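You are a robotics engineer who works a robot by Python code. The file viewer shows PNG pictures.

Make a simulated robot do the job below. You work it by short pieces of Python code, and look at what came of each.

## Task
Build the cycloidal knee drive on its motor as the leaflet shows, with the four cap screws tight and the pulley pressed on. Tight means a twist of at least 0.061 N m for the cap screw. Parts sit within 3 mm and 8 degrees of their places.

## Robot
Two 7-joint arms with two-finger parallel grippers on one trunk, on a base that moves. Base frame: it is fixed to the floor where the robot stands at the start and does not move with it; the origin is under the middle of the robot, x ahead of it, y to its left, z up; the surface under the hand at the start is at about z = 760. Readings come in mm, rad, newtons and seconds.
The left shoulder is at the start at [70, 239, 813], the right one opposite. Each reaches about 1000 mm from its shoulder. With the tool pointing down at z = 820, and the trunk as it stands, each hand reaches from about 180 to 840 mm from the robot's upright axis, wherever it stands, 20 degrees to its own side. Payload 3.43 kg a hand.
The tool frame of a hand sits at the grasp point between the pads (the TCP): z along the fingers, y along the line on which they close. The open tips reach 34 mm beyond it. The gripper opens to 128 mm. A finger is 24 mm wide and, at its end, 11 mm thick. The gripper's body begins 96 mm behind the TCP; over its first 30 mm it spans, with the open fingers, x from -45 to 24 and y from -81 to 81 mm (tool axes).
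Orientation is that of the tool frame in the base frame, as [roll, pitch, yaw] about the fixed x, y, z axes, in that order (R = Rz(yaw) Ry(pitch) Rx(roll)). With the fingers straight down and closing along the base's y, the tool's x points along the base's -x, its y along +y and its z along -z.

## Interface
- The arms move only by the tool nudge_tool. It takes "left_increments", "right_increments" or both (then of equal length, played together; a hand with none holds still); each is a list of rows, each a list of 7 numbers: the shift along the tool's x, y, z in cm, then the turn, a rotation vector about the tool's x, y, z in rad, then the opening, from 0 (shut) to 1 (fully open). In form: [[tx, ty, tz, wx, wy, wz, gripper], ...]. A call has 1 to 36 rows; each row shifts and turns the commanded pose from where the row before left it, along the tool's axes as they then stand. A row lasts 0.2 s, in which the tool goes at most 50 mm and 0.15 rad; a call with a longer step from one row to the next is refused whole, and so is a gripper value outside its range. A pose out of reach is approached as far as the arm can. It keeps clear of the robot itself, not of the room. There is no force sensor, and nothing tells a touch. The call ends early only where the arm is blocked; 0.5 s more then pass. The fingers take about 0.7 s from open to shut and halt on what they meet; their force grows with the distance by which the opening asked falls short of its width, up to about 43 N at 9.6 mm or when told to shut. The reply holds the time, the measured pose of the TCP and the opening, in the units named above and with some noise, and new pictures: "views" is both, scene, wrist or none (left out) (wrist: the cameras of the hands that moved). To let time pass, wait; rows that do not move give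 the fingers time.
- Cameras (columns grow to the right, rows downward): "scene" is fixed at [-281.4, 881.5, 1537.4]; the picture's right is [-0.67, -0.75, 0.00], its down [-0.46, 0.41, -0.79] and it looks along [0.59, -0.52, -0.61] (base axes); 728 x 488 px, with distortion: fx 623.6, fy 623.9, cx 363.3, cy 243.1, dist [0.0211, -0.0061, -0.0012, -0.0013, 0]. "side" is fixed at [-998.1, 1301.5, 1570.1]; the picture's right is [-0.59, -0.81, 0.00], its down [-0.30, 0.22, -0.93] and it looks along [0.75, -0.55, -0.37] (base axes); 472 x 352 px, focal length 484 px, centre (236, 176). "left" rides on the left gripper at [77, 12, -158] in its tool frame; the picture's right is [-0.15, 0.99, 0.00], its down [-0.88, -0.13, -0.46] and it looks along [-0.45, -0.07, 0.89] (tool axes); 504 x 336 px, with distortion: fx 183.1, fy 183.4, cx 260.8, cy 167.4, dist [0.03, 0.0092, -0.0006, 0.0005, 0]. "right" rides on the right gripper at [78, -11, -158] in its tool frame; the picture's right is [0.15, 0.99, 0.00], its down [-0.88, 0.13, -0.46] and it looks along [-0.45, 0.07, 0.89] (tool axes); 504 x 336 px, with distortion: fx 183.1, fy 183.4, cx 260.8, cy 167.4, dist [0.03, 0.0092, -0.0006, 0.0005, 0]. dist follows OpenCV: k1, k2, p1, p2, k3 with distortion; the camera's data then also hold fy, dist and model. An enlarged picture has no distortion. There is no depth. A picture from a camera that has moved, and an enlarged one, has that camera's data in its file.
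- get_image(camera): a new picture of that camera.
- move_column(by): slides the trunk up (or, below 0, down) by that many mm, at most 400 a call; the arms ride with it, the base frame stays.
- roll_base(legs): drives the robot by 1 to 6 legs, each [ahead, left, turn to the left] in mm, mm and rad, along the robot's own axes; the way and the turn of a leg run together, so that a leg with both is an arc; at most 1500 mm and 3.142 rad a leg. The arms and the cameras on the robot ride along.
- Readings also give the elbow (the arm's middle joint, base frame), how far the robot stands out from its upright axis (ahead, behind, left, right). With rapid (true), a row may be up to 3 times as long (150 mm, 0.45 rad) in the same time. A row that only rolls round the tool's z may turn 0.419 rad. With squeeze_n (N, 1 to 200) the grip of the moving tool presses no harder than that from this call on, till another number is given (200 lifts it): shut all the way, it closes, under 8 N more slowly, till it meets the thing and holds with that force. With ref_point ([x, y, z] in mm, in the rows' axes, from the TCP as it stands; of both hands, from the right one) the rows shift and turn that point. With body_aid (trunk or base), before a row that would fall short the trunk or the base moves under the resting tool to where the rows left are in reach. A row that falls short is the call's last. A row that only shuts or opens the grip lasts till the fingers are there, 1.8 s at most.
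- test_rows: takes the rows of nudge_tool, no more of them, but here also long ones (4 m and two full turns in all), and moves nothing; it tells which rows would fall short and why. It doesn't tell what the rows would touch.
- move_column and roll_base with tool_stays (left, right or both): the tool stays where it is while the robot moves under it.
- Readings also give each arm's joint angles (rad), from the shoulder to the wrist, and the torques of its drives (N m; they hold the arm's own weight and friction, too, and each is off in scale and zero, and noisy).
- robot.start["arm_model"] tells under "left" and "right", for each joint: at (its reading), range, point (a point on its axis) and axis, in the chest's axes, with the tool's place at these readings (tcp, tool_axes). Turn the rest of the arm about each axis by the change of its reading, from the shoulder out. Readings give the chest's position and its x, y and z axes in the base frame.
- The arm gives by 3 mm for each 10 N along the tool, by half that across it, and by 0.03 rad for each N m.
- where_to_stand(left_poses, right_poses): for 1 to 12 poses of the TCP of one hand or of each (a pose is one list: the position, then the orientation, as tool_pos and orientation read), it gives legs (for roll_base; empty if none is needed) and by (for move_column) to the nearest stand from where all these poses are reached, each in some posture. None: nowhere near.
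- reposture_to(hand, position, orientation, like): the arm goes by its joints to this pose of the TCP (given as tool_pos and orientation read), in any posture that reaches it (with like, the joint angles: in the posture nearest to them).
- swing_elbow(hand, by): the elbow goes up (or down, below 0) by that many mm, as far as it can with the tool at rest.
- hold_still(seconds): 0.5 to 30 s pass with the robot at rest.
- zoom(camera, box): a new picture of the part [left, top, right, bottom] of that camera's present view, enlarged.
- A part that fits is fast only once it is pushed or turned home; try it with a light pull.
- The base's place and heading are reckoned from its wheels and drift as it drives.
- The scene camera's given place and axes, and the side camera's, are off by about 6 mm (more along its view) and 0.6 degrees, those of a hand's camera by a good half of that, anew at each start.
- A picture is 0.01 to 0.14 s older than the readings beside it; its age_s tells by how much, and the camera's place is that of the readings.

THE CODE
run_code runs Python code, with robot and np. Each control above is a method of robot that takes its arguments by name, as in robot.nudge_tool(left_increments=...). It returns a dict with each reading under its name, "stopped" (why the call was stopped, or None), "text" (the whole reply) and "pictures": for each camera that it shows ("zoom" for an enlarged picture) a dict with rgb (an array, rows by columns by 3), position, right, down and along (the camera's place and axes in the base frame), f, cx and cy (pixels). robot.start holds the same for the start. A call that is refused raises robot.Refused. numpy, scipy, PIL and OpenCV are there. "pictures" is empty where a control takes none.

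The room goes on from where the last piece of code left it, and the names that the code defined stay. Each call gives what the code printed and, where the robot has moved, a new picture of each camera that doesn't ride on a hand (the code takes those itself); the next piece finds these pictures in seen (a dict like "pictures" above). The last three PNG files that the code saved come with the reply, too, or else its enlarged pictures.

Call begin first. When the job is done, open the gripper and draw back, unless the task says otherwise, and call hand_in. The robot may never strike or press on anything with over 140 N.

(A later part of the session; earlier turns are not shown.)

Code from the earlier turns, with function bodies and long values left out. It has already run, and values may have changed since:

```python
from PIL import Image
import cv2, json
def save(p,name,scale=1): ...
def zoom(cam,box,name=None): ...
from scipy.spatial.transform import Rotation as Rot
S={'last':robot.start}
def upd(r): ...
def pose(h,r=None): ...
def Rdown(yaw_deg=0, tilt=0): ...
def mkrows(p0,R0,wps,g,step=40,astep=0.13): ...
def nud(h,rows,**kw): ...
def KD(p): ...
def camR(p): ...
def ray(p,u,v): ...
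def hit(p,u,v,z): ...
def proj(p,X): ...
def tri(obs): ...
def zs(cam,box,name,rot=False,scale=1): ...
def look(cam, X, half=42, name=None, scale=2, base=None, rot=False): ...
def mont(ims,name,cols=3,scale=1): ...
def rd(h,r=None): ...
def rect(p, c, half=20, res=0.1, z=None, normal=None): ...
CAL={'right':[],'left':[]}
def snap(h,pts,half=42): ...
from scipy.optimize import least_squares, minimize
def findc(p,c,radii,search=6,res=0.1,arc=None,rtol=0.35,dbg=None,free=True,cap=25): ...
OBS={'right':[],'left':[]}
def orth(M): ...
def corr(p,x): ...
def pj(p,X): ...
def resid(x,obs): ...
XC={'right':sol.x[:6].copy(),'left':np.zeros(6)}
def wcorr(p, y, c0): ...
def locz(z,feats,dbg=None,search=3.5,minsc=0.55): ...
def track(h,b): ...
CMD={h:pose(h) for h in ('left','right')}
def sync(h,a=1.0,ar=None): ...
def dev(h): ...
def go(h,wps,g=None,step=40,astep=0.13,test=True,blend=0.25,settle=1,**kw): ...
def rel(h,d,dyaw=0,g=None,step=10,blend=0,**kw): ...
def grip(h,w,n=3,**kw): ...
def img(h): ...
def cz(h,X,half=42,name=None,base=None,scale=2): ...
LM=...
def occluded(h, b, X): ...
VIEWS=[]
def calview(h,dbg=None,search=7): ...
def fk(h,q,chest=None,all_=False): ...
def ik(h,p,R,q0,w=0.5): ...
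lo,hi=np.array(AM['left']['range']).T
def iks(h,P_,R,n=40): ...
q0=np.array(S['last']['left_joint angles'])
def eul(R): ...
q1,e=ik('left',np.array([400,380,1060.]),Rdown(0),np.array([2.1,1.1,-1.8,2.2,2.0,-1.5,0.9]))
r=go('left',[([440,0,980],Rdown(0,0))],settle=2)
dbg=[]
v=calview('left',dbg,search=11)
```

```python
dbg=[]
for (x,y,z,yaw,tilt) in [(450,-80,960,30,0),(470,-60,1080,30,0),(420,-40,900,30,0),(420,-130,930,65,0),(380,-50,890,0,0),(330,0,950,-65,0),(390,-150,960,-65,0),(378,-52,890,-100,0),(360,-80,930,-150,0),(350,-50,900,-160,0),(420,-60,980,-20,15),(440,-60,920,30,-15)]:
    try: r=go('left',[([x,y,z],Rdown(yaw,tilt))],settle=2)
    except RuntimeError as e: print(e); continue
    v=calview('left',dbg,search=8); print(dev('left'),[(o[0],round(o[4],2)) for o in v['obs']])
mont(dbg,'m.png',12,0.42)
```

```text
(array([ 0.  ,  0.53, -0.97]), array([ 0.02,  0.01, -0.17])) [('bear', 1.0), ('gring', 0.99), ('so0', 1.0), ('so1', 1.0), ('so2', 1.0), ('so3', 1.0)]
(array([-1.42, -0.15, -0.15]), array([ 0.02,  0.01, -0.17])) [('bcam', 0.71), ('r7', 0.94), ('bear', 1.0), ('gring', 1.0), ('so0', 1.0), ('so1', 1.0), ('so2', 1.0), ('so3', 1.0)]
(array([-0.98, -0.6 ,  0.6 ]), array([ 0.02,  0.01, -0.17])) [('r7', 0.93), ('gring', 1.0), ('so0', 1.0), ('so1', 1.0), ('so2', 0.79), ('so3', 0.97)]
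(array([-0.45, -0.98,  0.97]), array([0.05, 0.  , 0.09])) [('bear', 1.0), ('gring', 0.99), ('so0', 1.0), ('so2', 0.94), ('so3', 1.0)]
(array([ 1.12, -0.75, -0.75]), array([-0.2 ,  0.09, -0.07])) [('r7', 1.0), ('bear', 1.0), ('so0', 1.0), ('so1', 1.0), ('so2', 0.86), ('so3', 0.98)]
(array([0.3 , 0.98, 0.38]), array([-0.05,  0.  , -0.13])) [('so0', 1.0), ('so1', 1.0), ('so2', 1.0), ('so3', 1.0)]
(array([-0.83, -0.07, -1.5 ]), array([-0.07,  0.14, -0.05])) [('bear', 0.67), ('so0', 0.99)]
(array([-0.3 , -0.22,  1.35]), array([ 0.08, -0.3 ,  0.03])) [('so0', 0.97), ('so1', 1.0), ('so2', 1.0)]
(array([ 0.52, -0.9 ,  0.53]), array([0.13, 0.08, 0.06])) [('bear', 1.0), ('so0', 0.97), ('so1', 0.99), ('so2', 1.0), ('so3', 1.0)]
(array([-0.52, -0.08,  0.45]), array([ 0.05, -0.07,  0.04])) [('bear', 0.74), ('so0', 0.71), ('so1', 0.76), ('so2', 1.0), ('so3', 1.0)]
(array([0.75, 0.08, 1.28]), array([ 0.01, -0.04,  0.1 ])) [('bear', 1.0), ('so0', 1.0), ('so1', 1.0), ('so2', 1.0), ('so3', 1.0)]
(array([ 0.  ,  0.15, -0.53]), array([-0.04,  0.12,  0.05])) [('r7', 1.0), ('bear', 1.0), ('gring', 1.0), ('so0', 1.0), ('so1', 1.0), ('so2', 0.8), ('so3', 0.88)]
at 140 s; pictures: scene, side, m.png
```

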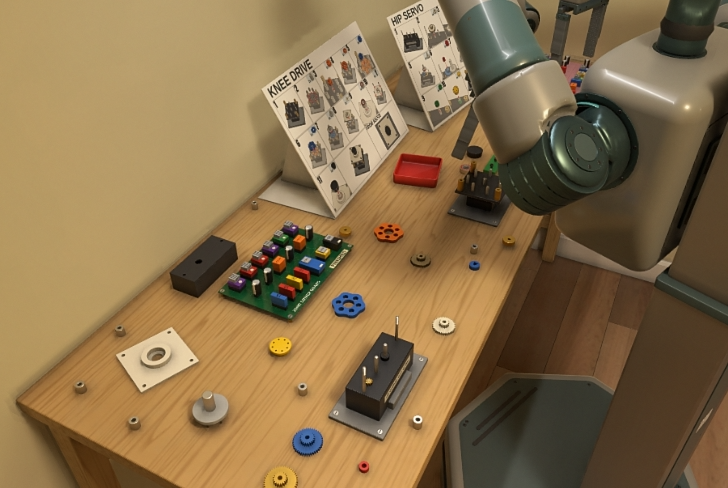

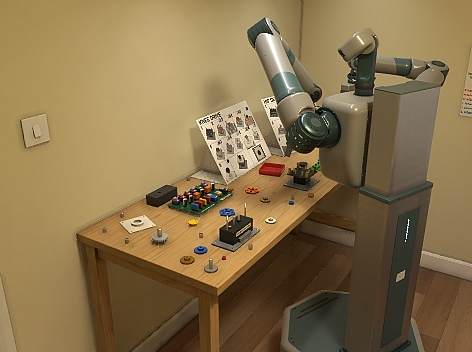

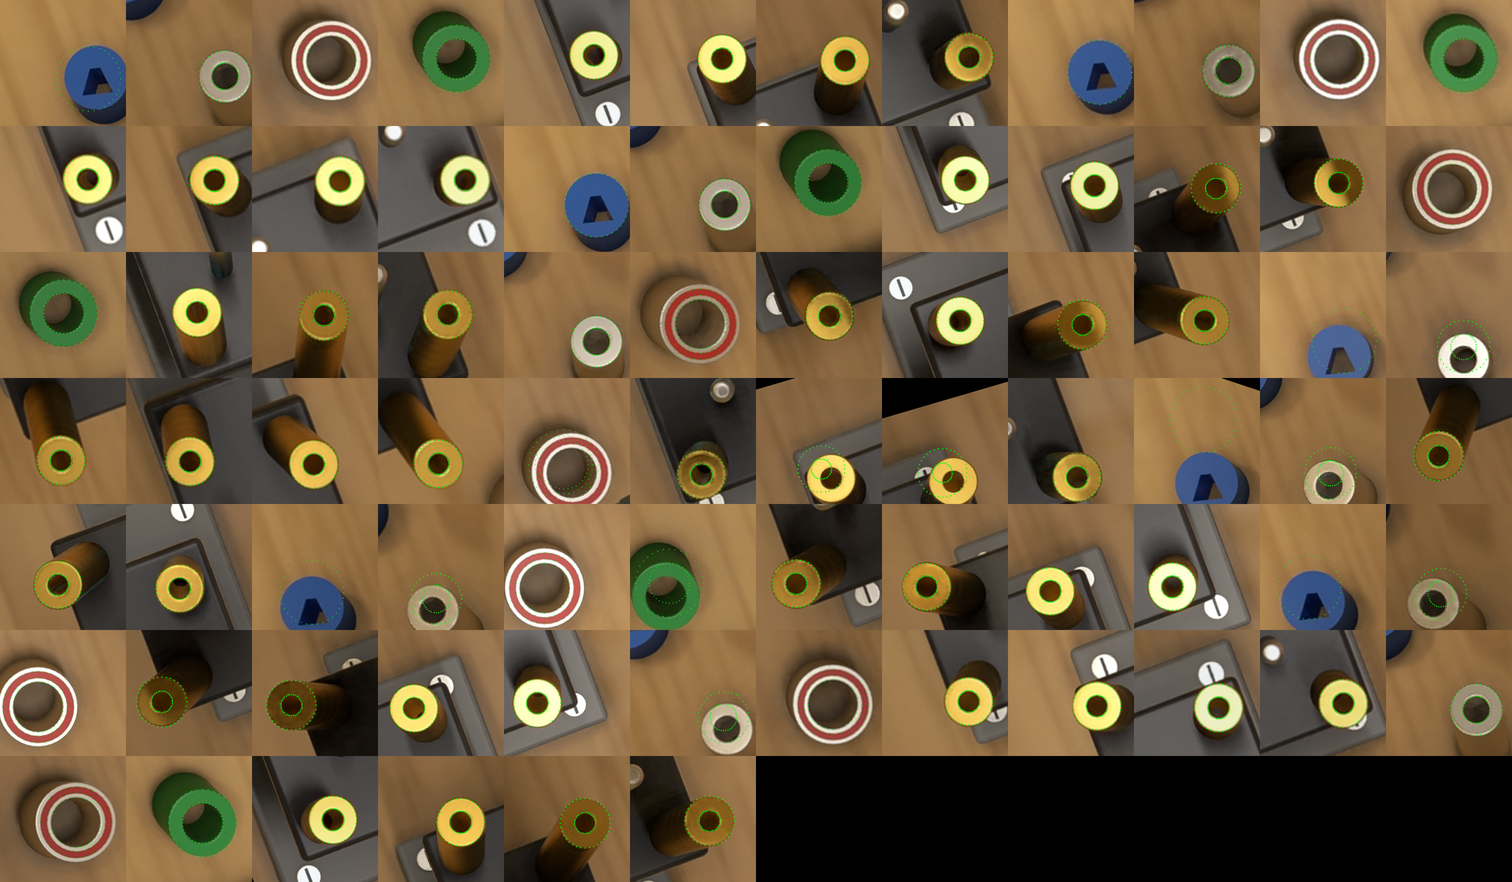

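```python
ALLV=list(VIEWS)
for i,c in enumerate(CAL['right']):
    ALLV.append(dict(h='right',base=c['base'],pose=c['pose'],obs=[('so%d'%k,z,uv,None,1) for (ii,k,z,uv) in OBS['right'] if ii==i]))
keys=list(LM.keys())
def ba(ALLV):
    nv=len(ALLV); nk=len(keys)
    pre=[]
    for v in ALLV:
        z=v['obs'][0][1]; R=orth(camR(z)); pos=np.array(z['position'])
        ks=np.array([keys.index(o[0]) for o in v['obs']])
        xy=np.array([[(o[2][0]-o[1]['cx'])/o[1]['f'],(o[2][1]-o[1]['cy'])/o[1]['f']] for o in v['obs']])
        pre.append((0 if v['h']=='left' else 1,R,pos,ks,xy))
    def f(x,det=False):
        M=x[:14].reshape(2,7); P=x[14:14+3*nk].reshape(nk,3); Y=x[14+3*nk:].reshape(nv,6); out=[];E=[]
        Rm=Rot.from_rotvec(M[:,3:6]).as_matrix(); Rw=Rot.from_rotvec(Y[:,3:]).as_matrix()
        for i,(hi_,R,pos,ks,xy) in enumerate(pre):
            R1=Rw[i]@R; c=pos+Y[i,:3]+R1@M[hi_,:3]; R2=R1@Rm[hi_]
            Xc=(P[ks]-c)@R2; e=((1+M[hi_,6])*Xc[:,:2]/Xc[:,2:]-xy)*Xc[:,2:]
            E.append(e); out.append(e.ravel()/0.07)
        if det: return M,P,Y,E
        return np.concatenate(out+[(Y[:,:3]/0.8).ravel(),(Y[:,3:]/0.0015).ravel(),(M[:,:3]/6).ravel(),(M[:,3:6]/0.012).ravel(),M[:,6]/0.005])
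    x0=np.r_[np.zeros(14),np.ravel([LM[k][0] for k in keys]),np.zeros(6*nv)]
    s=least_squares(f,x0,x_scale='jac'); s=least_squares(f,s.x,x_scale='jac',loss='soft_l1')
    cov=np.linalg.inv(s.jac.T@s.jac); sd=np.sqrt(np.diag(cov))
    return f(s.x,True),sd
(M,P,Y,E),sd=ba(ALLV)
for i in range(2): print(M[i,:3],np.rad2deg(M[i,3:6]),M[i,6]*100,'sd',sd[7*i:7*i+3],np.rad2deg(sd[7*i+3:7*i+6]),sd[7*i+6]*100)
for k,p in zip(keys,P): print(k,p)
print(sd[14:17]); print(np.concatenate(E).std(0),np.abs(np.concatenate(E)).max())
for v,y in zip(ALLV,Y): print(v['h'],y[:3],np.rad2deg(y[3:]))
Q=P[4:8]; print([np.linalg.norm(Q[i]-Q[(i+1)%4]).round(2) for i in range(4)])
```

```text
[ 1.28 -2.58 -5.72] [ 0.4  -0.25 -0.24] -0.04132281543147423 sd [0.4  0.72 1.41] [0.04 0.08 0.13] 0.1316083528472306
[-4.45 -3.29 -0.71] [ 0.22  0.23 -0.08] 0.11255312304098017 sd [0.33 0.73 1.35] [0.04 0.07 0.13] 0.1133172861286853
bcam [252.52 120.25 765.93]
r7 [282.66  86.01 773.78]
bear [ 490.35 -131.71  770.08]
gring [ 528.97 -317.76  767.04]
so0 [ 353.4  -104.28  833.46]
so1 [324.9  -29.48 833.49]
so2 [399.7   -1.02 833.48]
so3 [428.18 -75.82 833.49]
[0.64 0.63 1.59]
[0.02 0.02] 0.10146974490600591
right [-1.15 -0.76 -0.55] [-0.01  0.03  0.01]
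right [-0.8   0.72  0.85] [ 0.   -0.05  0.03]
right [ 0.8  -0.41 -0.23] [ 0.04 -0.    0.01]
right [-0.77  0.53  0.84] [-0.05  0.03  0.03]
right [-1.12  0.39  0.  ] [-0.06  0.06 -0.  ]
right [-0.25 -0.8  -0.44] [ 0.11 -0.01  0.01]
right [ 0.09 -0.72 -0.03] [ 0.01 -0.03 -0.01]
right [ 0.54 -0.45 -0.83] [-0.12 -0.02 -0.17]
right [-0.27 -0.57 -0.35] [-0.04 -0.01 -0.07]
left [ 0.63 -0.67 -0.16] [0.11 0.04 0.06]
left [-0.22 -0.42  0.43] [ 0.03  0.06 -0.05]
left [ 0.61  0.85 -0.03] [-0.04 -0.02 -0.07]
left [-0.41  0.26  0.23] [-0.02 -0.07 -0.04]
left [ 1.56  1.93 -0.86] [0.03 0.05 0.01]
left [ 0.83 -0.16 -0.07] [-0.   -0.02  0.26]
left [0.14 0.76 0.15] [0.01 0.   0.16]
left [0.09 2.12 8.21] [-0.01 -0.08 -0.84]
left [ 0.31  0.01 -0.17] [ 0.02 -0.01  0.17]
left [0.33 1.49 0.15] [ 0.1  -0.01  0.2 ]
left [ 1.44  1.03 -0.36] [ 0.1   0.04 -0.05]
left [-0.27  0.17  0.49] [-0.01 -0.04 -0.22]
left [ 1.04  1.86 -0.46] [-0.03  0.01 -0.03]
right [-0.98  0.89 -0.23] [ 0.05  0.02 -0.02]
right [-0.27 -0.04  0.42] [-0.    0.   -0.06]
right [-0.3 -0.2  0.7] [0.05 0.02 0.03]
right [-0.35 -0.53 -0.71] [-0.02  0.03  0.01]
right [ 1.06 -0.38 -0.64] [-0.01 -0.03  0.  ]
right [-0.27 -0.64  0.47] [-0.03 -0.01  0.02]
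right [-0.8  -0.44  0.45] [-0.    0.03 -0.  ]
right [ 0.6  -0.61 -0.44] [-0.03 -0.02  0.02]
right [-0.54 -0.44  0.56] [-0.01  0.02  0.05]
right [0.64 0.03 0.05] [ 0.   -0.03  0.08]
right [-1.06 -0.42 -0.1 ] [-0.01  0.03 -0.02]
[np.float64(80.04), np.float64(80.03), np.float64(80.04), np.float64(80.02)]
at 140 s; pictures: none, as the robot has not moved
```

```python
XC['left']=M[0].copy(); XC['right']=M[1].copy()
for k,p in zip(keys,P): LM[k]=(p.copy(),LM[k][1])
LM['r7']=(LM['r7'][0],[3.55,6.85]); 
for k in range(4): LM['so%d'%k]=(LM['so%d'%k][0],[2.63,5.75])
RAD={k:[] for k in keys}
for v in VIEWS:
    v['obs']=[]
    for k,z in v['z'].items():
        zc=corr(z,XC[v['h']]); X,radii=LM[k]
        o,rr,s=findc(zc,X,radii,search=3.5,res=0.12,rtol=0.45)
        if s>0.68: v['obs'].append((k,z,pj(zc,o)[0],rr,s)); RAD[k].append(rr)
for k in keys: print(k,np.median(RAD[k],0),len(RAD[k]))
def ba(ALLV):
    nv=len(ALLV); nk=len(keys); pre=[]
    for v in ALLV:
        z=v['obs'][0][1]; R=orth(camR(z)); pos=np.array(z['position'])
        ks=np.array([keys.index(o[0]) for o in v['obs']])
        xy=np.array([[(o[2][0]-o[1]['cx'])/o[1]['f'],(o[2][1]-o[1]['cy'])/o[1]['f']] for o in v['obs']])
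        pre.append((0 if v['h']=='left' else 1,R,pos,ks,xy))
    def f(x,det=False):
        B=x[-3:]; x=x[:-3]
        M=x[:14].reshape(2,7); P=x[14:14+3*nk].reshape(nk,3); Y=x[14+3*nk:].reshape(nv,6); out=[];E=[]
        Rm=Rot.from_rotvec(M[:,3:6]).as_matrix(); Rw=Rot.from_rotvec(Y[:,3:]).as_matrix()
        for i,(hi_,R,pos,ks,xy) in enumerate(pre):
            R1=Rw[i]@R; c=pos+Y[i,:3]+R1@M[hi_,:3]+(B if hi_==0 else -B); R2=R1@Rm[hi_]
            Xc=(P[ks]-c)@R2; e=((1+M[hi_,6])*Xc[:,:2]/Xc[:,2:]-xy)*Xc[:,2:]
            E.append(e); out.append(e.ravel()/0.035)
        if det: return M,P,Y,E,B
        Q=P[4:8]; sq=np.mean([np.linalg.norm(Q[i]-Q[(i+1)%4]) for i in range(4)])
        return np.concatenate(out+[(Y[:,:3]/0.65).ravel(),(Y[:,3:]/0.0012).ravel(),(M[:,:3]/4).ravel(),(M[:,3:6]/0.008).ravel(),M[:,6]/0.001,B/[1,1,0.5],[(sq-80)/0.01]])
    x0=np.r_[np.zeros(14),np.ravel([LM[k][0] for k in keys]),np.zeros(6*nv+3)]
    s=least_squares(f,x0,x_scale='jac'); s=least_squares(f,s.x,x_scale='jac',loss='soft_l1',f_scale=2)
    cov=np.linalg.inv(s.jac.T@s.jac); sd=np.sqrt(np.diag(cov))
    return f(s.x,True),sd
(M,P,Y,E,B),sd=ba(ALLV)
for i in range(2): print(M[i,:3],np.rad2deg(M[i,3:6]),M[i,6]*100,'sd',sd[7*i:7*i+3],np.rad2deg(sd[7*i+3:7*i+6]),sd[7*i+6]*100)
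for k,p in zip(keys,P): print(k,p)
print('B',B,sd[14:17]); print(np.concatenate(E).std(0),np.abs(np.concatenate(E)).max(),Y.std(0)[:3],np.rad2deg(Y.std(0)[3:]))
XC['left']=M[0].copy(); XC['right']=M[1].copy()
for k,p in zip(keys,P): LM[k]=(p.copy(),list(np.median(RAD[k],0)))
SO=P[4:8].copy(); MC=SO.mean(0); print(MC)
# nominal camera in tool
for h in ('left','right'):
    T=[];Rr=[]
    for v in ALLV:
        if v['h']==h:
            p,R=v['pose']; T.append(R.T@(v['base']['position']-p)); Rr.append(R.T@camR(v['base']))
    print(h,np.mean(T,0),np.std(T,0),orth(np.mean(Rr,0)).T*1000)
```

```text
bcam [10.02] 14
r7 [3.56 6.72] 17
bear [ 8.7  10.   12.41] 17
gring [ 6.55 10.95] 14
so0 [2.69 5.89] 21
so1 [2.7  5.88] 18
so2 [2.68 5.88] 21
so3 [2.66 5.9 ] 21
[ 0.77 -2.88 -5.19] [ 0.41 -0.25 -0.26] -0.01580601235307542 sd [0.25 0.61 1.13] [0.03 0.05 0.08] 0.04894372836361623
[-4.29 -3.07 -0.75] [ 0.22  0.23 -0.06] 0.051653675278685744 sd [0.21 0.53 0.95] [0.02 0.05 0.08] 0.04724458030330275
bcam [252.53 119.91 765.95]
r7 [282.64  85.7  773.78]
bear [ 490.2  -132.    769.99]
gring [ 528.83 -318.13  766.79]
so0 [ 353.29 -104.52  833.38]
so1 [324.83 -29.74 833.42]
so2 [399.6   -1.31 833.4 ]
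so3 [428.06 -76.09 833.38]
B [0.45 0.59 0.44] [0.32 0.28 1.06]
[0.02 0.02] 0.08978725329636218 [0.64 0.61 0.47] [0.05 0.04 0.09]
[376.44 -52.92 833.39]
left [  77.75   11.12 -158.66] [1.24 0.71 0.81] [[-146.52  989.21   -0.47]
 [-880.31 -130.61 -456.06]
 [-451.2   -66.41  889.95]]
right [  77.74  -11.15 -159.21] [1.   0.99 0.83] [[ 146.4   989.23   -0.  ]
 [-880.54  130.31 -455.71]
 [-450.8    66.72  890.13]]
at 140 s; pictures: none, as the robot has not moved
```

```python
CAMT={'left':(np.array([77.7,11.15,-158.9]),orth(np.array([[-146.4,989.22,0],[-880.4,-130.4,-455.9],[-451.,-66.6,890.0]]).T)),
      'right':(np.array([77.7,-11.15,-158.9]),orth(np.array([[146.4,989.22,0],[-880.4,130.4,-455.9],[-451.,66.6,890.0]]).T))}
BI={'left':B.copy(),'right':-B.copy()}
def camtool(h):
    t,R=CAMT[h]; x=XC[h]
    return t+R@x[:3], R@Rot.from_rotvec(x[3:6]).as_matrix()
class View:
    def __init__(s,h):
        s.h=h; s.raw=img(h); s.y=np.r_[BI[h],0,0,0]; s.c0=np.zeros(3); s.zs=[]; s.read=pose(h); s.cmd=CMD[h]
    def c(s,z): return wcorr(corr(z,XC[s.h]),s.y,s.c0)
    @property
    def base(s): return s.c(s.raw)
    def zoom(s,X,half=42,name=None,scale=2):
        z=look(s.h,X,half,name,scale,base=s.base); s.zs.append(z); return s.c(z)
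    def best(s,X,r=8):
        out=None
        for z in s.zs:
            q=s.c(z); uv,d=pj(q,X); H,W=q['rgb'].shape[:2]; mg=r*q['f']/d
            if mg<uv[0]<W-mg and mg<uv[1]<H-mg and (out is None or q['f']>out['f']): out=q
        return out
    def get(s,X,r=8,minf=900):
        q=s.best(X,r)
        return q if (q is not None and q['f']>minf) else s.zoom(X)
    def tcp(s):
        b=s.base; t,R=camtool(s.h); Rt=camR(b)@R.T
        return b['position']-Rt@t, Rt
    def loc(s,feats,search=3.5,minsc=0.6,dbg=None,minf=500,skip=None):
        obs=[]
        for (c,radii) in feats:
            if skip and skip(s,c): continue
            q=s.get(c,max(radii)+1,minf)
            o,rr,sc=findc(q,c,radii,search=search,res=0.12,dbg=dbg,rtol=0.4)
            if sc>minsc:
                q0=dict(q); obs.append((q,np.array(c),pj(q,o)[0]))
        if not obs: s.n=0; s.e=9; return s
        c0=np.mean([o[1] for o in obs],0)
        def f(y):
            out=[]
            for q,c,uv in obs:
                w,d=pj(wcorr(q,y,c0),c); out+=list((w-uv)*d/q['f']/0.04)
            cam=obs[0][0]['position']; dc=wcorr(obs[0][0],y,c0)['position']-cam
            return np.r_[out,dc/1.0,y[3:5]/0.001,y[5]/0.002]
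        r=least_squares(f,np.zeros(6),loss='soft_l1',f_scale=2)
        # compose
        R1=Rot.from_rotvec(s.y[3:]).as_matrix(); R2=Rot.from_rotvec(r.x[3:]).as_matrix()
        t1=s.c0-R1@s.c0+s.y[:3]; t2=c0-R2@c0+r.x[:3]
        s.y=np.r_[R2@t1+t2,Rot.from_matrix(R2@R1).as_rotvec()]; s.c0=np.zeros(3)
        s.n=len(obs); s.e=np.sqrt(np.mean(r.fun[:-6]**2))*0.04; s.shift=r.x[:3]
        return s
FSO=[(c,[2.68,5.85]) for c in SO]
MV=[]
for (x,y,z,yaw,tilt) in [(440,-30,880,25,0),(378,-52,880,25,0),(378,-52,880,-65,0),(378,-52,880,-155,0),(378,-52,890,-65,-25)]:
    r=go('left',[([x,y,z+15],Rdown(yaw,tilt))],settle=2)
    v=View('left'); v.zoom(MC-[0,0,8],88); v.loc(FSO,minf=300); v.zoom(MC-[0,0,12],42); MV.append(v); print(v.n,v.e,v.shift,v.tcp()[0],pose('left')[0])
mont([rect(v.c(v.zs[0]),MC-[0,0,8],55,0.2) for v in MV],'m.png',3)
mont([rect(v.c(v.zs[-1]),MC-[0,0,10],12,0.05) for v in MV],'m2.png',3)
```

```text
4 0.016153304721683963 [0.5  0.26 0.97] [440.16 -28.73 894.26] [439.2 -30.4 893.9]
4 0.01458526915704534 [ 0.78  0.22 -0.29] [378.15 -50.83 895.05] [379.3 -51.5 894.2]
4 0.014704587348232925 [ 0.41 -0.14  0.33] [378.87 -50.93 895.28] [377.9 -51.  895.2]
4 0.03371409631940462 [-0.01 -1.74  1.42] [378.29 -52.03 895.06] [378.5 -51.1 895.1]
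4 0.02100858295075477 [0.44 0.5  0.89] [378.8  -51.09 904.9 ] [378.6 -51.6 905. ]
at 152 s; pictures: scene, side, m.png, m2.png
```

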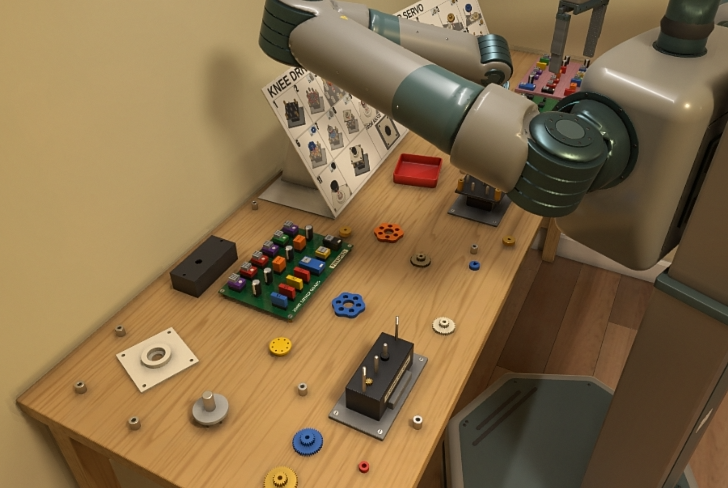

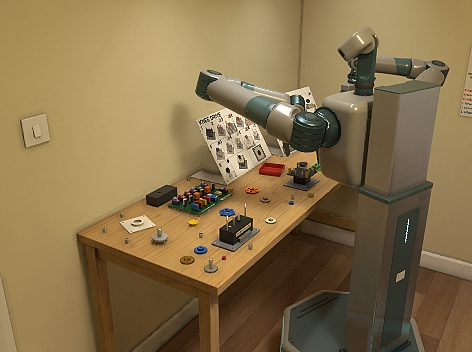

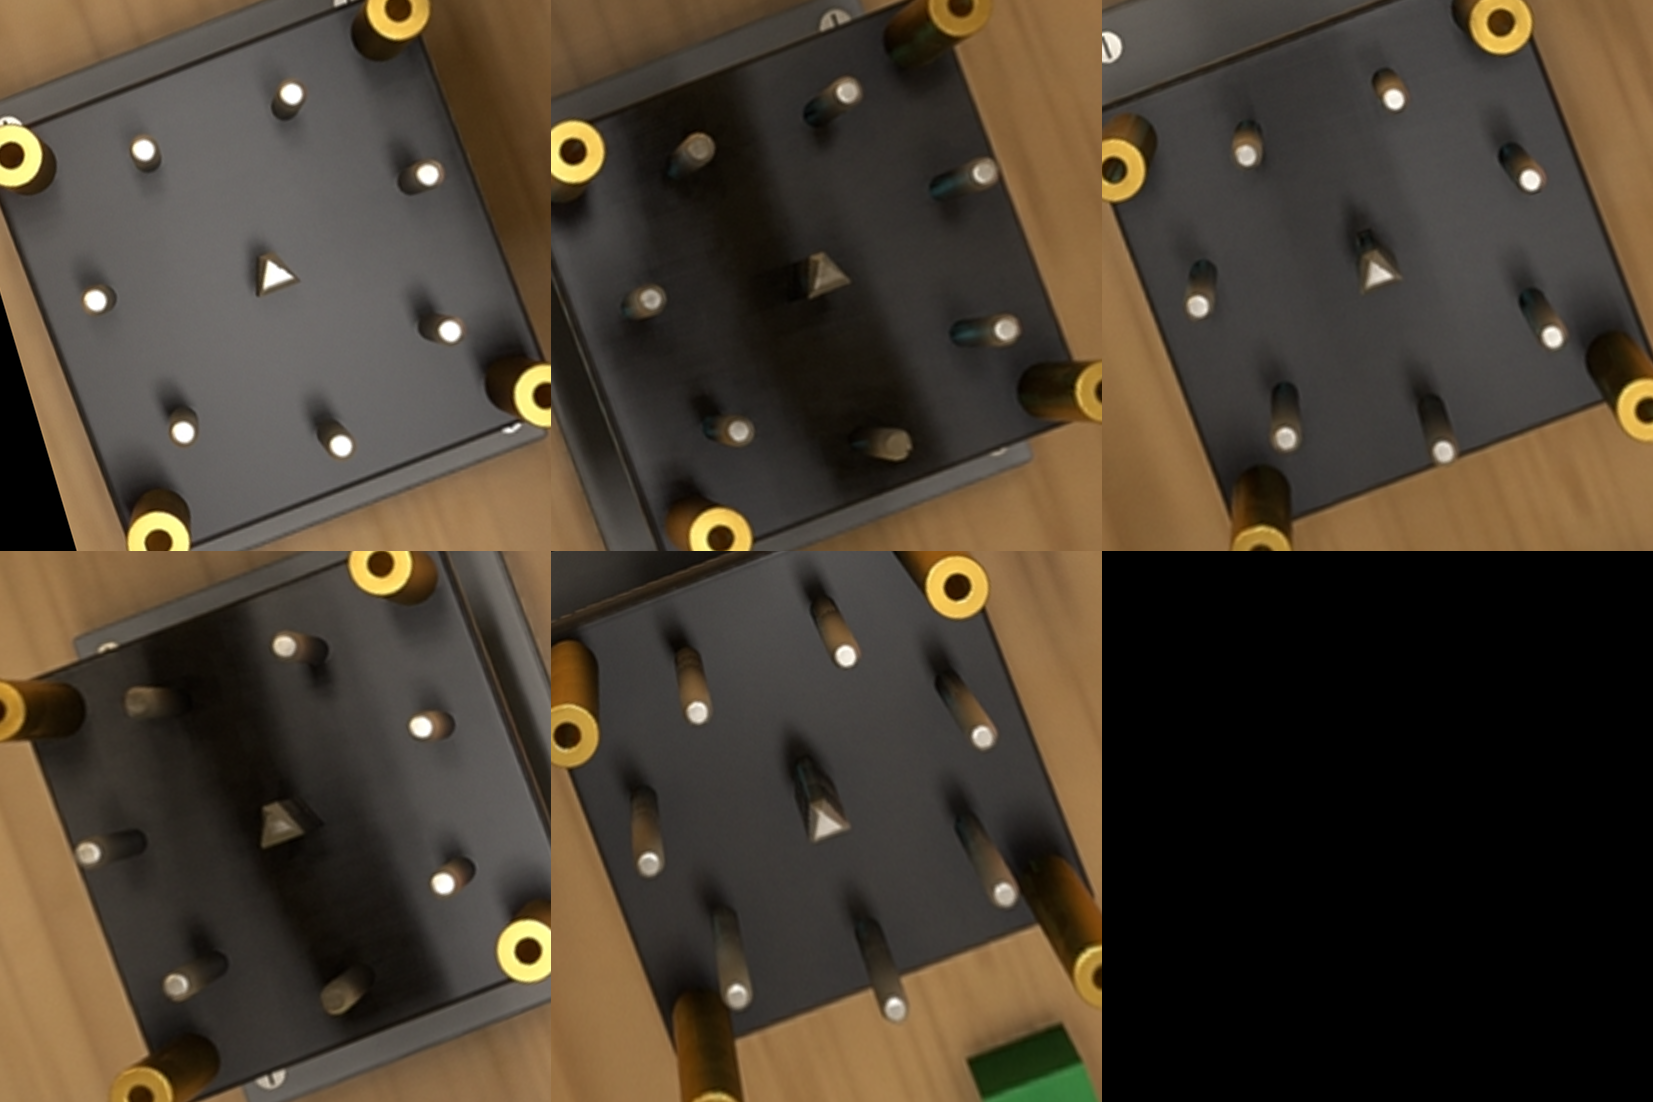

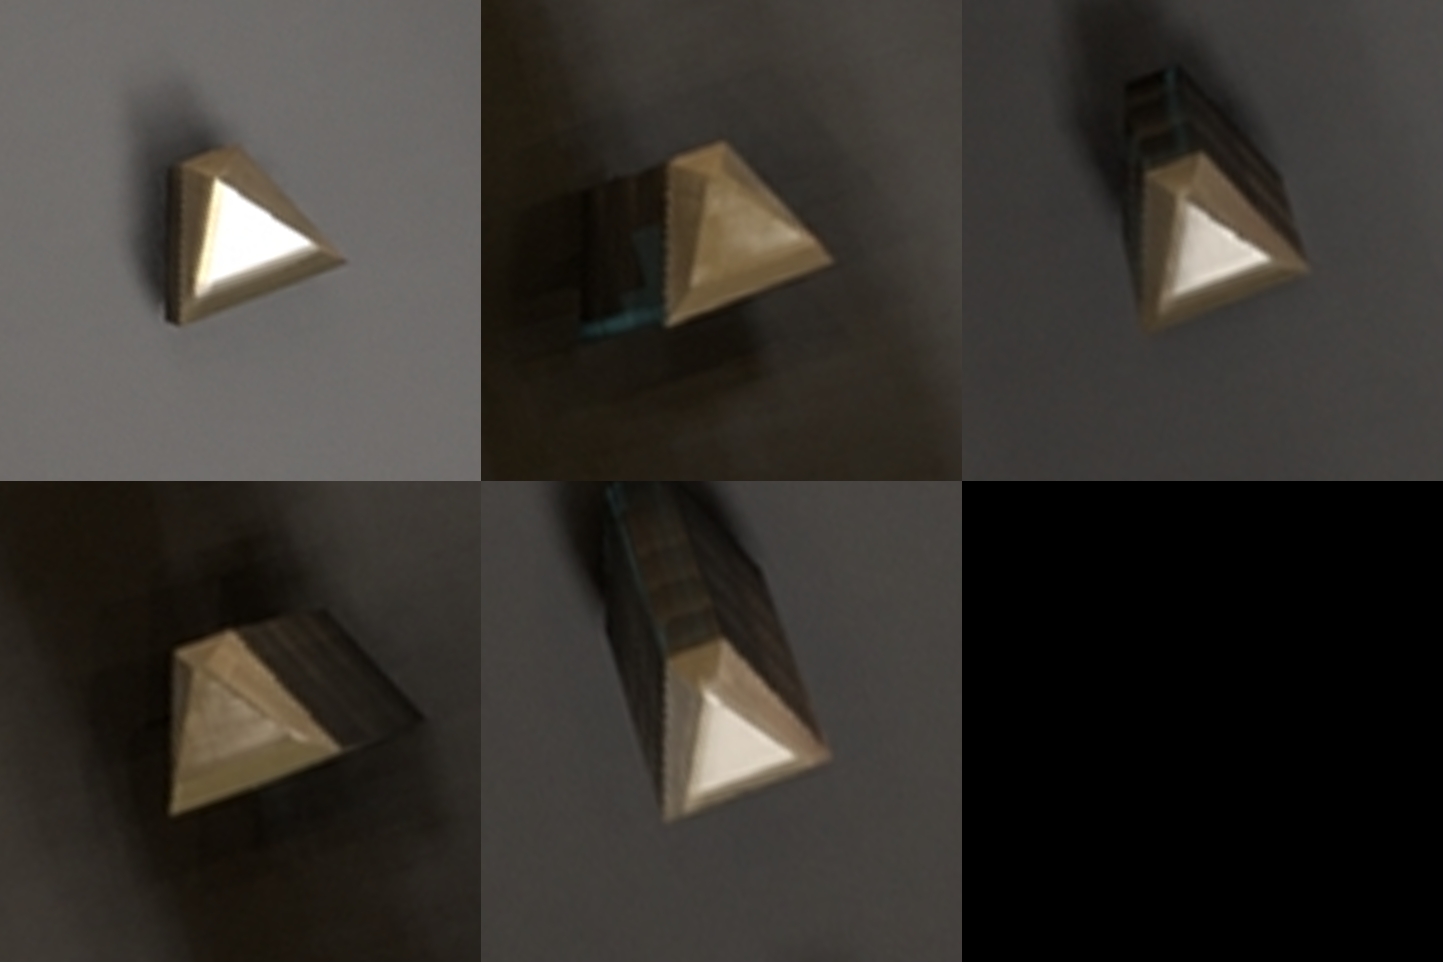

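```python
def tri3(obs):
    # obs: list of (picture, 3D point on its ray)
    A=np.zeros((3,3));b=np.zeros(3)
    for q,X in obs:
        o=np.array(q['position']); d=np.array(X)-o; d/=np.linalg.norm(d); M_=np.eye(3)-np.outer(d,d); A+=M_; b+=M_@o
    X0=np.linalg.solve(A,b); e=[]
    for q,X in obs:
        o=np.array(q['position']); d=np.array(X)-o; d/=np.linalg.norm(d); e.append(np.linalg.norm(np.cross(X0-o,d)))
    return X0,np.array(e)
def px2w(c,half,res,u,v): return np.array([c[0]-half+u*res,c[1]+half-v*res,c[2]])
MA=np.arctan2(*(SO[3]-SO[0]+SO[2]-SO[1])[[1,0]]); print('motor angle',np.rad2deg(MA))
c8=MC-[0,0,8]
pins0=[px2w(c8,55,0.2,u,v) for u,v in [(428,174),(291,94),(143,150),(95,300),(183,432),(340,445),(449,330)]]
PINS=[]
for X in pins0:
    obs=[];rs=[]
    for v in MV:
        q=v.c(v.zs[0]); o,rr,s=findc(q,X+[0,0,1.5],[2.0],search=2.5,rtol=0.5)
        if s>0.8: obs.append((q,o)); rs.append(rr[0])
    Xp,e=tri3(obs); d=Xp-MC; PINS.append(Xp); print(Xp,e,np.round(rs,2),np.hypot(*d[:2]).round(2),np.rad2deg(np.arctan2(d[1],d[0])-MA).round(2))
c10=MC-[0,0,10]
for nm,pts in dict(A=[(178,324),(184,328),(181,334),(170,336),(184,342)],B=[(348,262),(354,263),(349,271),(343,270),(350,277)],C=[(236,145),(243,140),(238,151),(235,148),(243,157)],D=[(181,163),(187,159),(181,170),(175,169),(186,178)],top=[(196,297),None,(198,302),None,(206,330)],baseB=[None,None,(317,175),(425,238),(278,85)]).items():
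    obs=[(v.c(v.zs[-1]),px2w(c10,12,0.05,*uv)) for v,uv in zip(MV,pts) if uv]
    X,e=tri3(obs); d=Rot.from_euler('z',-MA).apply(X-MC); print(nm,X,d,e)
v=MV[-1]; z=v.zoom(PINS[0]-[0,0,10],42,'z1.png')
```

```text
motor angle 20.81867969758457
[406.35 -32.99 828.6 ] [0.08 0.05 0.05 0.04 0.04] [2.02 2.06 1.96 2.02 2.05] 35.93 12.85
[379.44 -17.08 828.66] [0.04 0.05 0.04 0.05 0.04] [2.05 2.04 1.95 2.1  2.  ] 35.96 64.41
[350.27 -28.18 828.6 ] [0.03 0.05 0.03] [2.05 1.95 2.04] 36.01 115.8
[340.78 -57.89 828.67] [0.03 0.06 0.06 0.04 0.09] [2.04 1.94 2.06 2.12 2.15] 36.01 -192.88
[358.05 -83.85 828.85] [0.05 0.09 0.04 0.02 0.07] [2.07 1.93 2.07 2.25 2.21] 35.98 -141.55
[389.19 -86.53 828.6 ] [0.02 0.03 0.01] [2.07 2.   1.98] 35.95 -90.06
[410.7  -63.87 828.78] [0.09 0.07 0.06 0.08 0.03] [2.07 2.18 2.   2.06 2.13] 35.96 -38.56
A [373.36 -57.32 824.38] [-4.45 -3.02 -9.02] [0.24 0.07 0.09 0.27 0.07]
B [381.8  -54.16 824.22] [ 4.56 -3.07 -9.17] [0.16 0.05 0.01 0.17 0.08]
C [376.33 -48.16 824.2 ] [ 1.58  4.48 -9.19] [0.14 0.16 0.06 0.17 0.08]
D [373.48 -49.11 824.39] [-1.42  4.62 -9.01] [0.05 0.13 0.06 0.19 0.04]
top [374.16 -55.56 825.63] [-3.07 -1.66 -7.77] [0.18 0.33 0.19]
baseB [381.64 -54.14 810.11] [  4.42  -3.   -23.28] [0.05 0.11 0.09]
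at 152 s; pictures: z1.png
```

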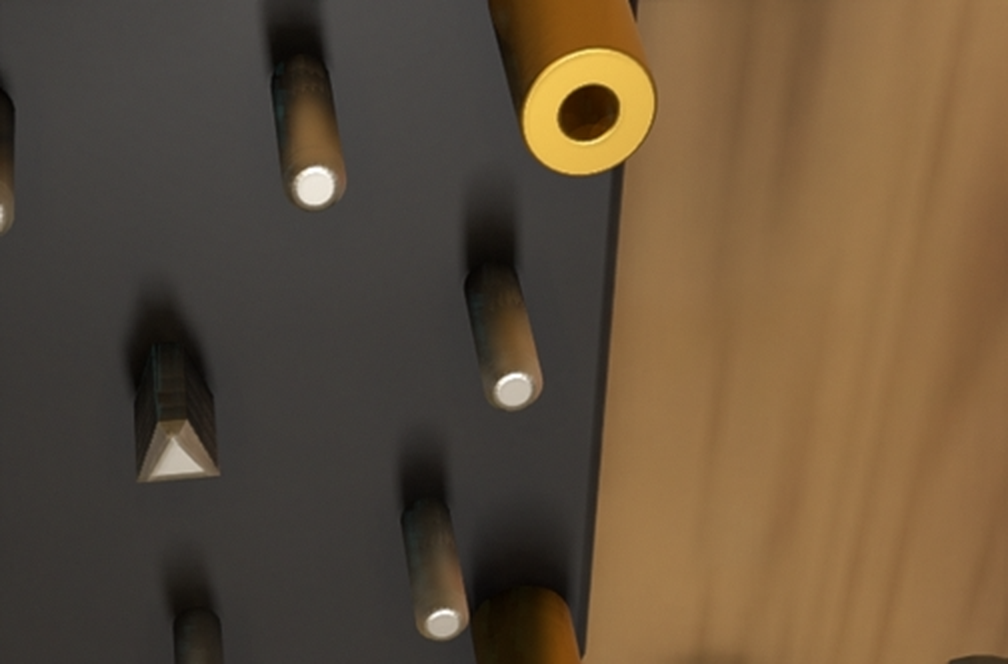

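```python
PZ=809.8; TZ=757.9
def mfr(x,y,z=0):
    c,s=np.cos(MA),np.sin(MA); return np.array([MC[0]+c*x-s*y,MC[1]+s*x+c*y,z])
PANG=[-90+360/7*k for k in range(7)]
PINS=[mfr(36*np.cos(np.deg2rad(a)),36*np.sin(np.deg2rad(a)),828.65) for a in PANG]
def draw(q,pts,name=None,scale=2,col=(0,255,0),lines=(),im=None):
    if im is None: im=cv2.resize(q['rgb'],None,fx=scale,fy=scale,interpolation=cv2.INTER_CUBIC)
    im=np.ascontiguousarray(im)
    f=lambda X:((pj(q,X)[0]+0.5)*scale-0.5)
    for X in pts:
        u,v=f(X); cv2.circle(im,(int(round(u*8)),int(round(v*8))),12,col,-1,cv2.LINE_AA,3)
    for L in lines:
        P_=np.array([f(X) for X in L]); cv2.polylines(im,[np.round(P_*8).astype(np.int32)],False,col,1,cv2.LINE_AA,3)
    if name: Image.fromarray(im).save(name)
    return im
def circ(c,r,n=48,R=np.eye(3)): return [np.array(c)+R@np.array([r*np.cos(t),r*np.sin(t),0]) for t in np.linspace(0,2*np.pi,n+1)]
r=go('left',[([400,120,900],Rdown(0,0))])
ims=[]
for w in (40,14,0):
    gw=grip('left',w,n=5); v=View('left'); p,R=v.tcp(); q=v.zoom(p+R@[0,0,25],42)
    pts=[p+R@[x,s*(gw/2+y),34] for x in (-12,12) for y in (0,11) for s in (-1,1)]
    ims.append(draw(q,pts,scale=2)); print(gw)
mont(ims,'m.png',2,0.8)
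```

```text
39.7
14.1
0.0
at 159 s; pictures: scene, side, m.png
```

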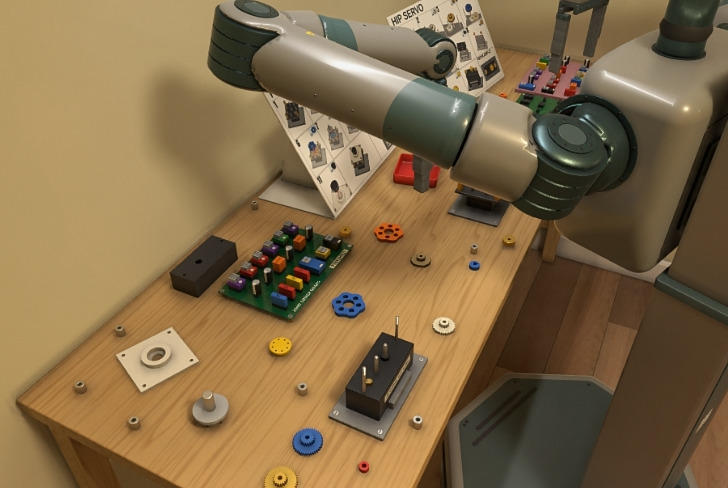

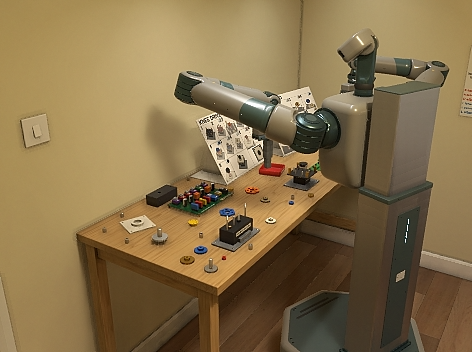

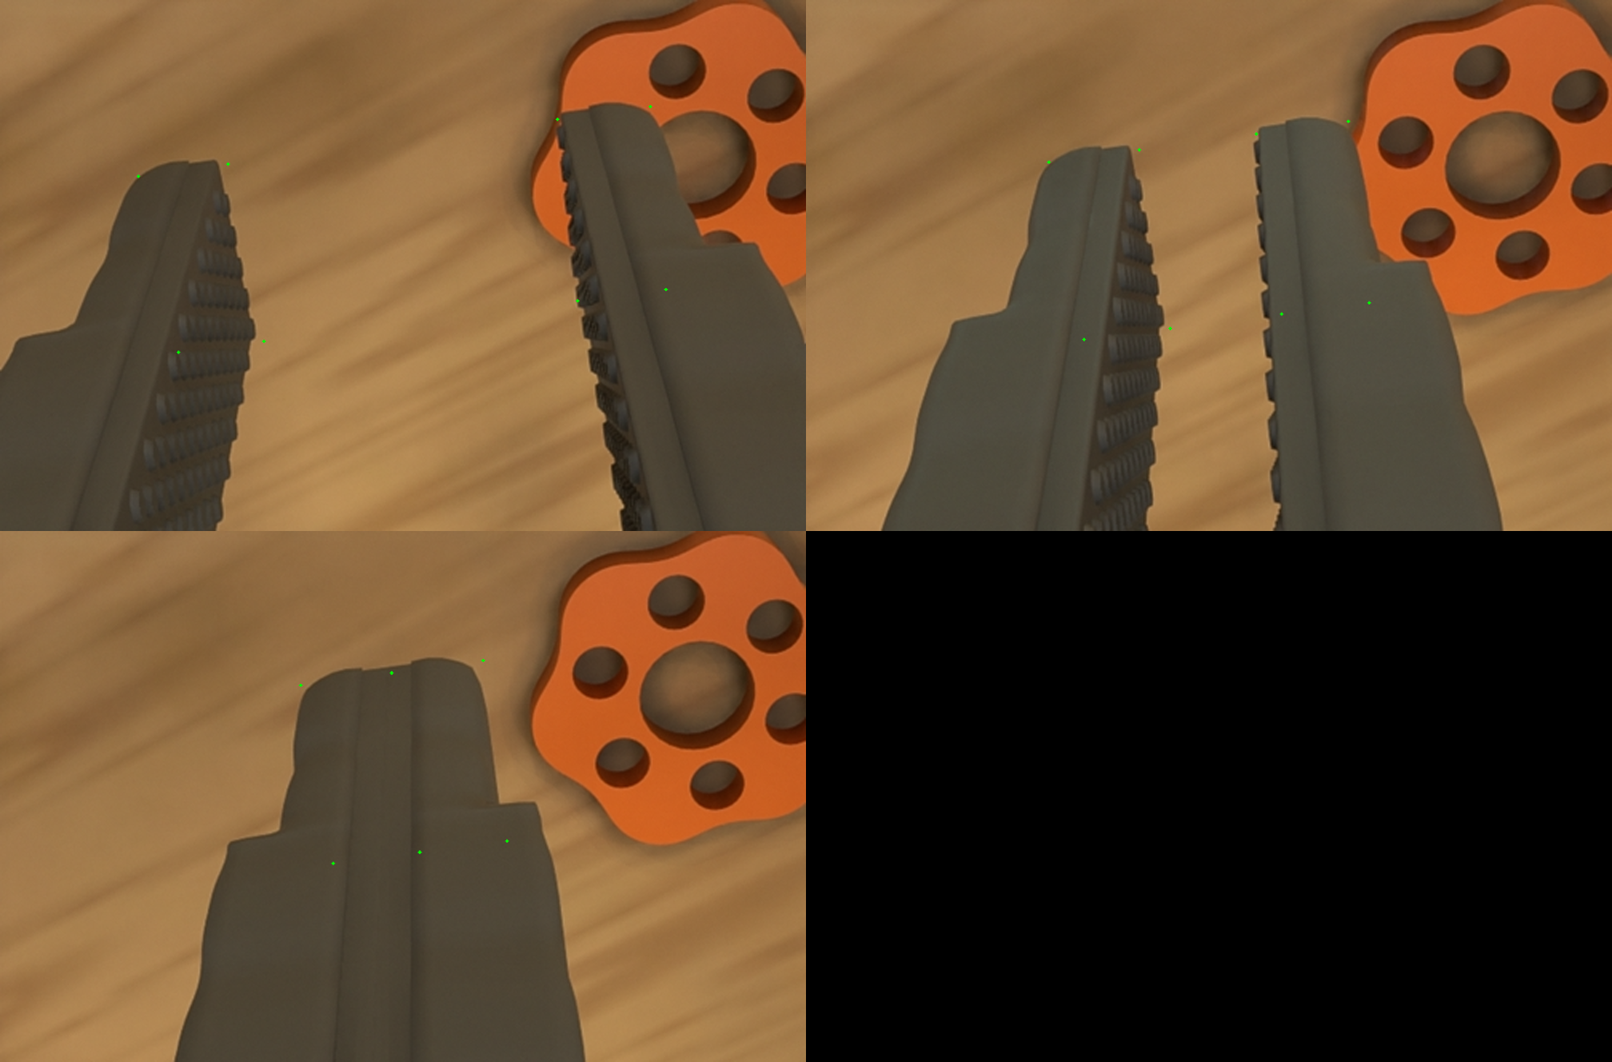

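```python
grip('left',34,n=3)
r=upd(robot.move_column(by=140,tool_stays='both')); print(r['text']); print(dev('left'),dev('right'))
def fclear(c,yaw,w,obst,th=11,hw=12):
    R=Rdown(yaw)[:2,:2]; m=1e9
    for (o,rad) in obst:
        l=R.T@(np.array(o)[:2]-np.array(c)[:2]); dx=max(abs(l[0])-hw,0); ay=abs(l[1]); dy=max(w/2-ay,ay-(w/2+th),0)
        m=min(m,np.hypot(dx,dy)-rad)
    return m
for k in range(7):
    ob=[(s,6) for s in SO]+[(MC,5.4)]
    for nm,rr_ in (('bare',3),('full',7)):
        o2=ob+[(PINS[j],rr_) for j in range(7) if j!=k]
        cl=[fclear(PINS[k],y,19,o2) for y in range(0,180,5)]
        print(k,round(PANG[k],1),nm,'best',np.argmax(cl)*5,round(max(cl),1),[y*5 for y,c in enumerate(cl) if c>2.5])
```

```text
t: 162.9
left_tool_pos: [401.0, 120.5, 899.9]
left_orientation: [3.139, 0.002, 3.14]
left_grip_width: 33.8
left_joint angles: [1.641, 0.525, -2.053, 2.349, 1.285, -1.215, 1.859]
left_joint torques: [21.68, -1.06, 7.39, 1.06, -0.13, -0.09, -0.12]
left_elbow: [456.2, 432.4, 1264.0]
right_tool_pos: [428.0, -400.9, 997.0]
right_orientation: [3.139, -0.001, -3.139]
right_grip_width: 128.3
right_joint angles: [1.97, 1.318, -2.084, 2.271, -1.576, 1.41, -2.217]
right_joint torques: [12.26, -6.0, 8.38, 0.11, -0.08, 0.09, -0.02]
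right_elbow: [198.7, -648.6, 1289.7]
trunk travel left (down, up): [-734.0, 206.0]
robot x, y, heading: [2.2, -0.8, 0.001]
stands out: [531.0, 299.0, 508.0, 727.0]
chest position: [4.1, -2.3, 1250.4]
chest axes: [[1.0, 0.0, -0.0033], [0.0, 1.0, 0.0011], [0.0033, -0.0011, 1.0]]
(array([ 0.8 ,  0.  , -0.27]), array([ 0.16, -0.06, -0.08])) (array([-2.12, -0.62, -2.55]), array([0.08, 0.01, 0.11]))
0 -90.0 bare best 20 10.1 [0, 5, 10, 15, 20, 25, 30, 35, 40, 45, 50, 55, 60, 65, 70, 75, 80, 85, 90, 95, 100, 105, 110, 115, 120, 125, 130, 135, 140, 145, 150, 155, 160, 165, 170, 175]
0 -90.0 full best 20 8.9 [0, 5, 10, 15, 20, 25, 30, 35, 40, 70, 75, 80, 85, 90, 130, 135, 140, 145, 150]
1 -38.6 bare best 145 6.6 [130, 135, 140, 145, 150, 155, 160]
1 -38.6 full best 135 3.7 [130, 135, 140, 145]
2 12.9 bare best 125 10.1 [0, 5, 10, 15, 20, 25, 30, 35, 40, 45, 50, 55, 60, 65, 70, 75, 80, 85, 90, 95, 100, 105, 110, 115, 120, 125, 130, 135, 140, 145, 150, 155, 160, 165, 170, 175]
2 12.9 full best 125 8.8 [0, 5, 10, 15, 55, 60, 65, 70, 75, 105, 110, 115, 120, 125, 130, 135, 140, 145, 175]
3 64.3 bare best 50 7.3 [5, 10, 15, 20, 25, 30, 35, 40, 45, 50, 55, 60, 65, 70]
3 64.3 full best 10 4.5 [5, 10, 15, 45, 50, 55, 60, 65]
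4 115.7 bare best 170 7.3 [0, 5, 10, 15, 20, 25, 30, 35, 40, 150, 155, 160, 165, 170, 175]
4 115.7 full best 30 4.1 [25, 30, 35, 40, 155, 160, 165, 170, 175]
5 167.1 bare best 100 10.1 [0, 5, 10, 15, 20, 25, 30, 35, 40, 45, 50, 55, 60, 65, 70, 75, 80, 85, 90, 95, 100, 105, 110, 115, 120, 125, 130, 135, 140, 145, 150, 155, 160, 165, 170, 175]
5 167.1 full best 100 8.6 [25, 30, 35, 40, 45, 80, 85, 90, 95, 100, 105, 110, 115, 150, 155, 160, 165, 170]
6 218.6 bare best 80 6.4 [60, 65, 70, 75, 80, 85, 90, 95]
6 218.6 full best 85 3.7 [80, 85, 90, 95]
at 163 s; pictures: scene, side
```

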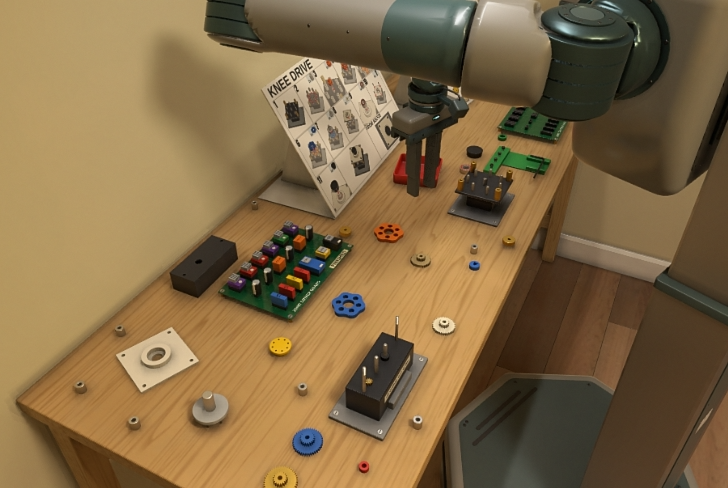

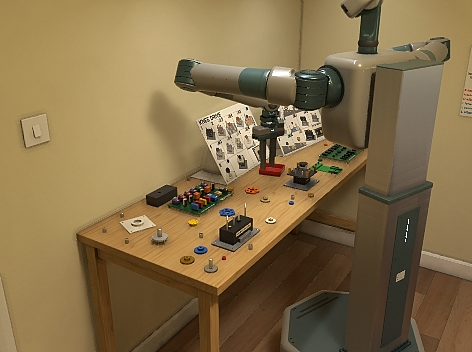

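```python
sync('right',0.7); sync('left',0.3)
YOFF={'left':-0.45,'right':0.0}
def toolc(v,X):
    p,R=v.tcp(); return R.T@(np.array(X)-p)
def see_top(h,X,radii,search=6,name=None,v=None,arc=None,dbg=None):
    v=v or View(h); q=v.zoom(X,42)
    o,rr,s=findc(q,X,radii,search=search,rtol=0.4,arc=arc,dbg=dbg)
    if name: draw(q,[o],name,lines=[circ(o,r_) for r_ in rr])
    return v,o,rr,s
def center_on(h,X,radii,search=6,name=None,off=(0,0),tol=0.35,iters=3,minsc=0.6):
    for i in range(iters):
        v,o,rr,s=see_top(h,X,radii,search,name)
        p,R=v.tcp(); d=o-(p+R@[off[0],off[1]+YOFF[h],0]); d[2]=0
        print(' centre',o,rr,round(s,2),'tcp',p,'d',d)
        if s<minsc: raise RuntimeError('not found')
        X=o; search=3.5
        if np.linalg.norm(d)<tol or i==iters-1: break
        rel(h,d)
    return v,o
RR=[3.55,6.8]
X=LM['r7'][0]
r=go('left',[([X[0],X[1],880],Rdown(20)),([X[0],X[1],825],Rdown(20))],g=32/128)
v,o=center_on('left',X,RR,name='z1.png',iters=2)
print(r['left_joint angles'],CMD['left'][0],pose('left')[0])
```

```text
Traceback (most recent call last):
  File "code35", line 23, in <module>
    r=go('left',[([X[0],X[1],880],Rdown(20)),([X[0],X[1],825],Rdown(20))],g=32/128)
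  File "code20", line 16, in go
    raise RuntimeError('TEST: '+t)
RuntimeError: TEST: left hand would fall short: row 4 (row 4: joint 4 at its end (1 is at the shoulder); short by 31.0 mm and 0.087 rad; another posture of the arm reaches the last pose; with body_aid the robot looks for a place from which the rows are in reach)
at 163 s; pictures: scene, side
```

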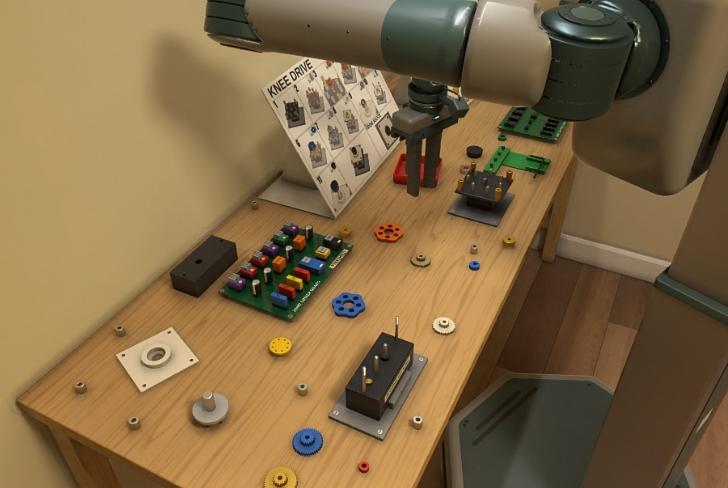

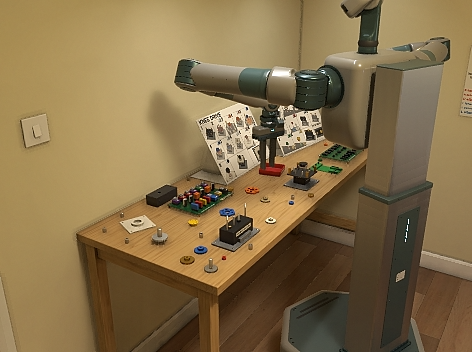

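```python
def column(by):
    r=upd(robot.move_column(by=by,tool_stays='both'))
    if r['stopped']: print(r['text'])
    print('col',r['chest position'],dev('left'),dev('right')); sync('left',0.6); sync('right',0.6)
column(70)
r=go('left',[([X[0]+20,X[1],870],Rdown(20)),([X[0],X[1],825],Rdown(20))],g=32/128)
v,o=center_on('left',X,RR,name='z1.png',iters=2)
print(r['left_joint angles'],CMD['left'][0],pose('left')[0])
```

```text
col [4.7, -1.5, 1321.6] (array([0.66, 0.3 , 0.11]), array([ 0.11, -0.04, -0.06])) (array([-0.54, -0.09, -0.47]), array([ 0.02,  0.  , -0.02]))
 centre [282.89  85.54 773.78] [3.47 6.85] 0.93 tcp [283.04  86.43 822.7 ] d [-0.31 -0.46  0.  ]
 centre [282.7   85.21 773.78] [3.47 6.84] 0.92 tcp [282.49  85.91 822.97] d [ 0.06 -0.28  0.  ]
[1.173, 0.379, -2.14, 2.339, 0.789, -1.374, 2.501] [282.57  85.26 824.33] [282.1  86.4 823.1]
at 167 s; pictures: scene, side, z1.png
```

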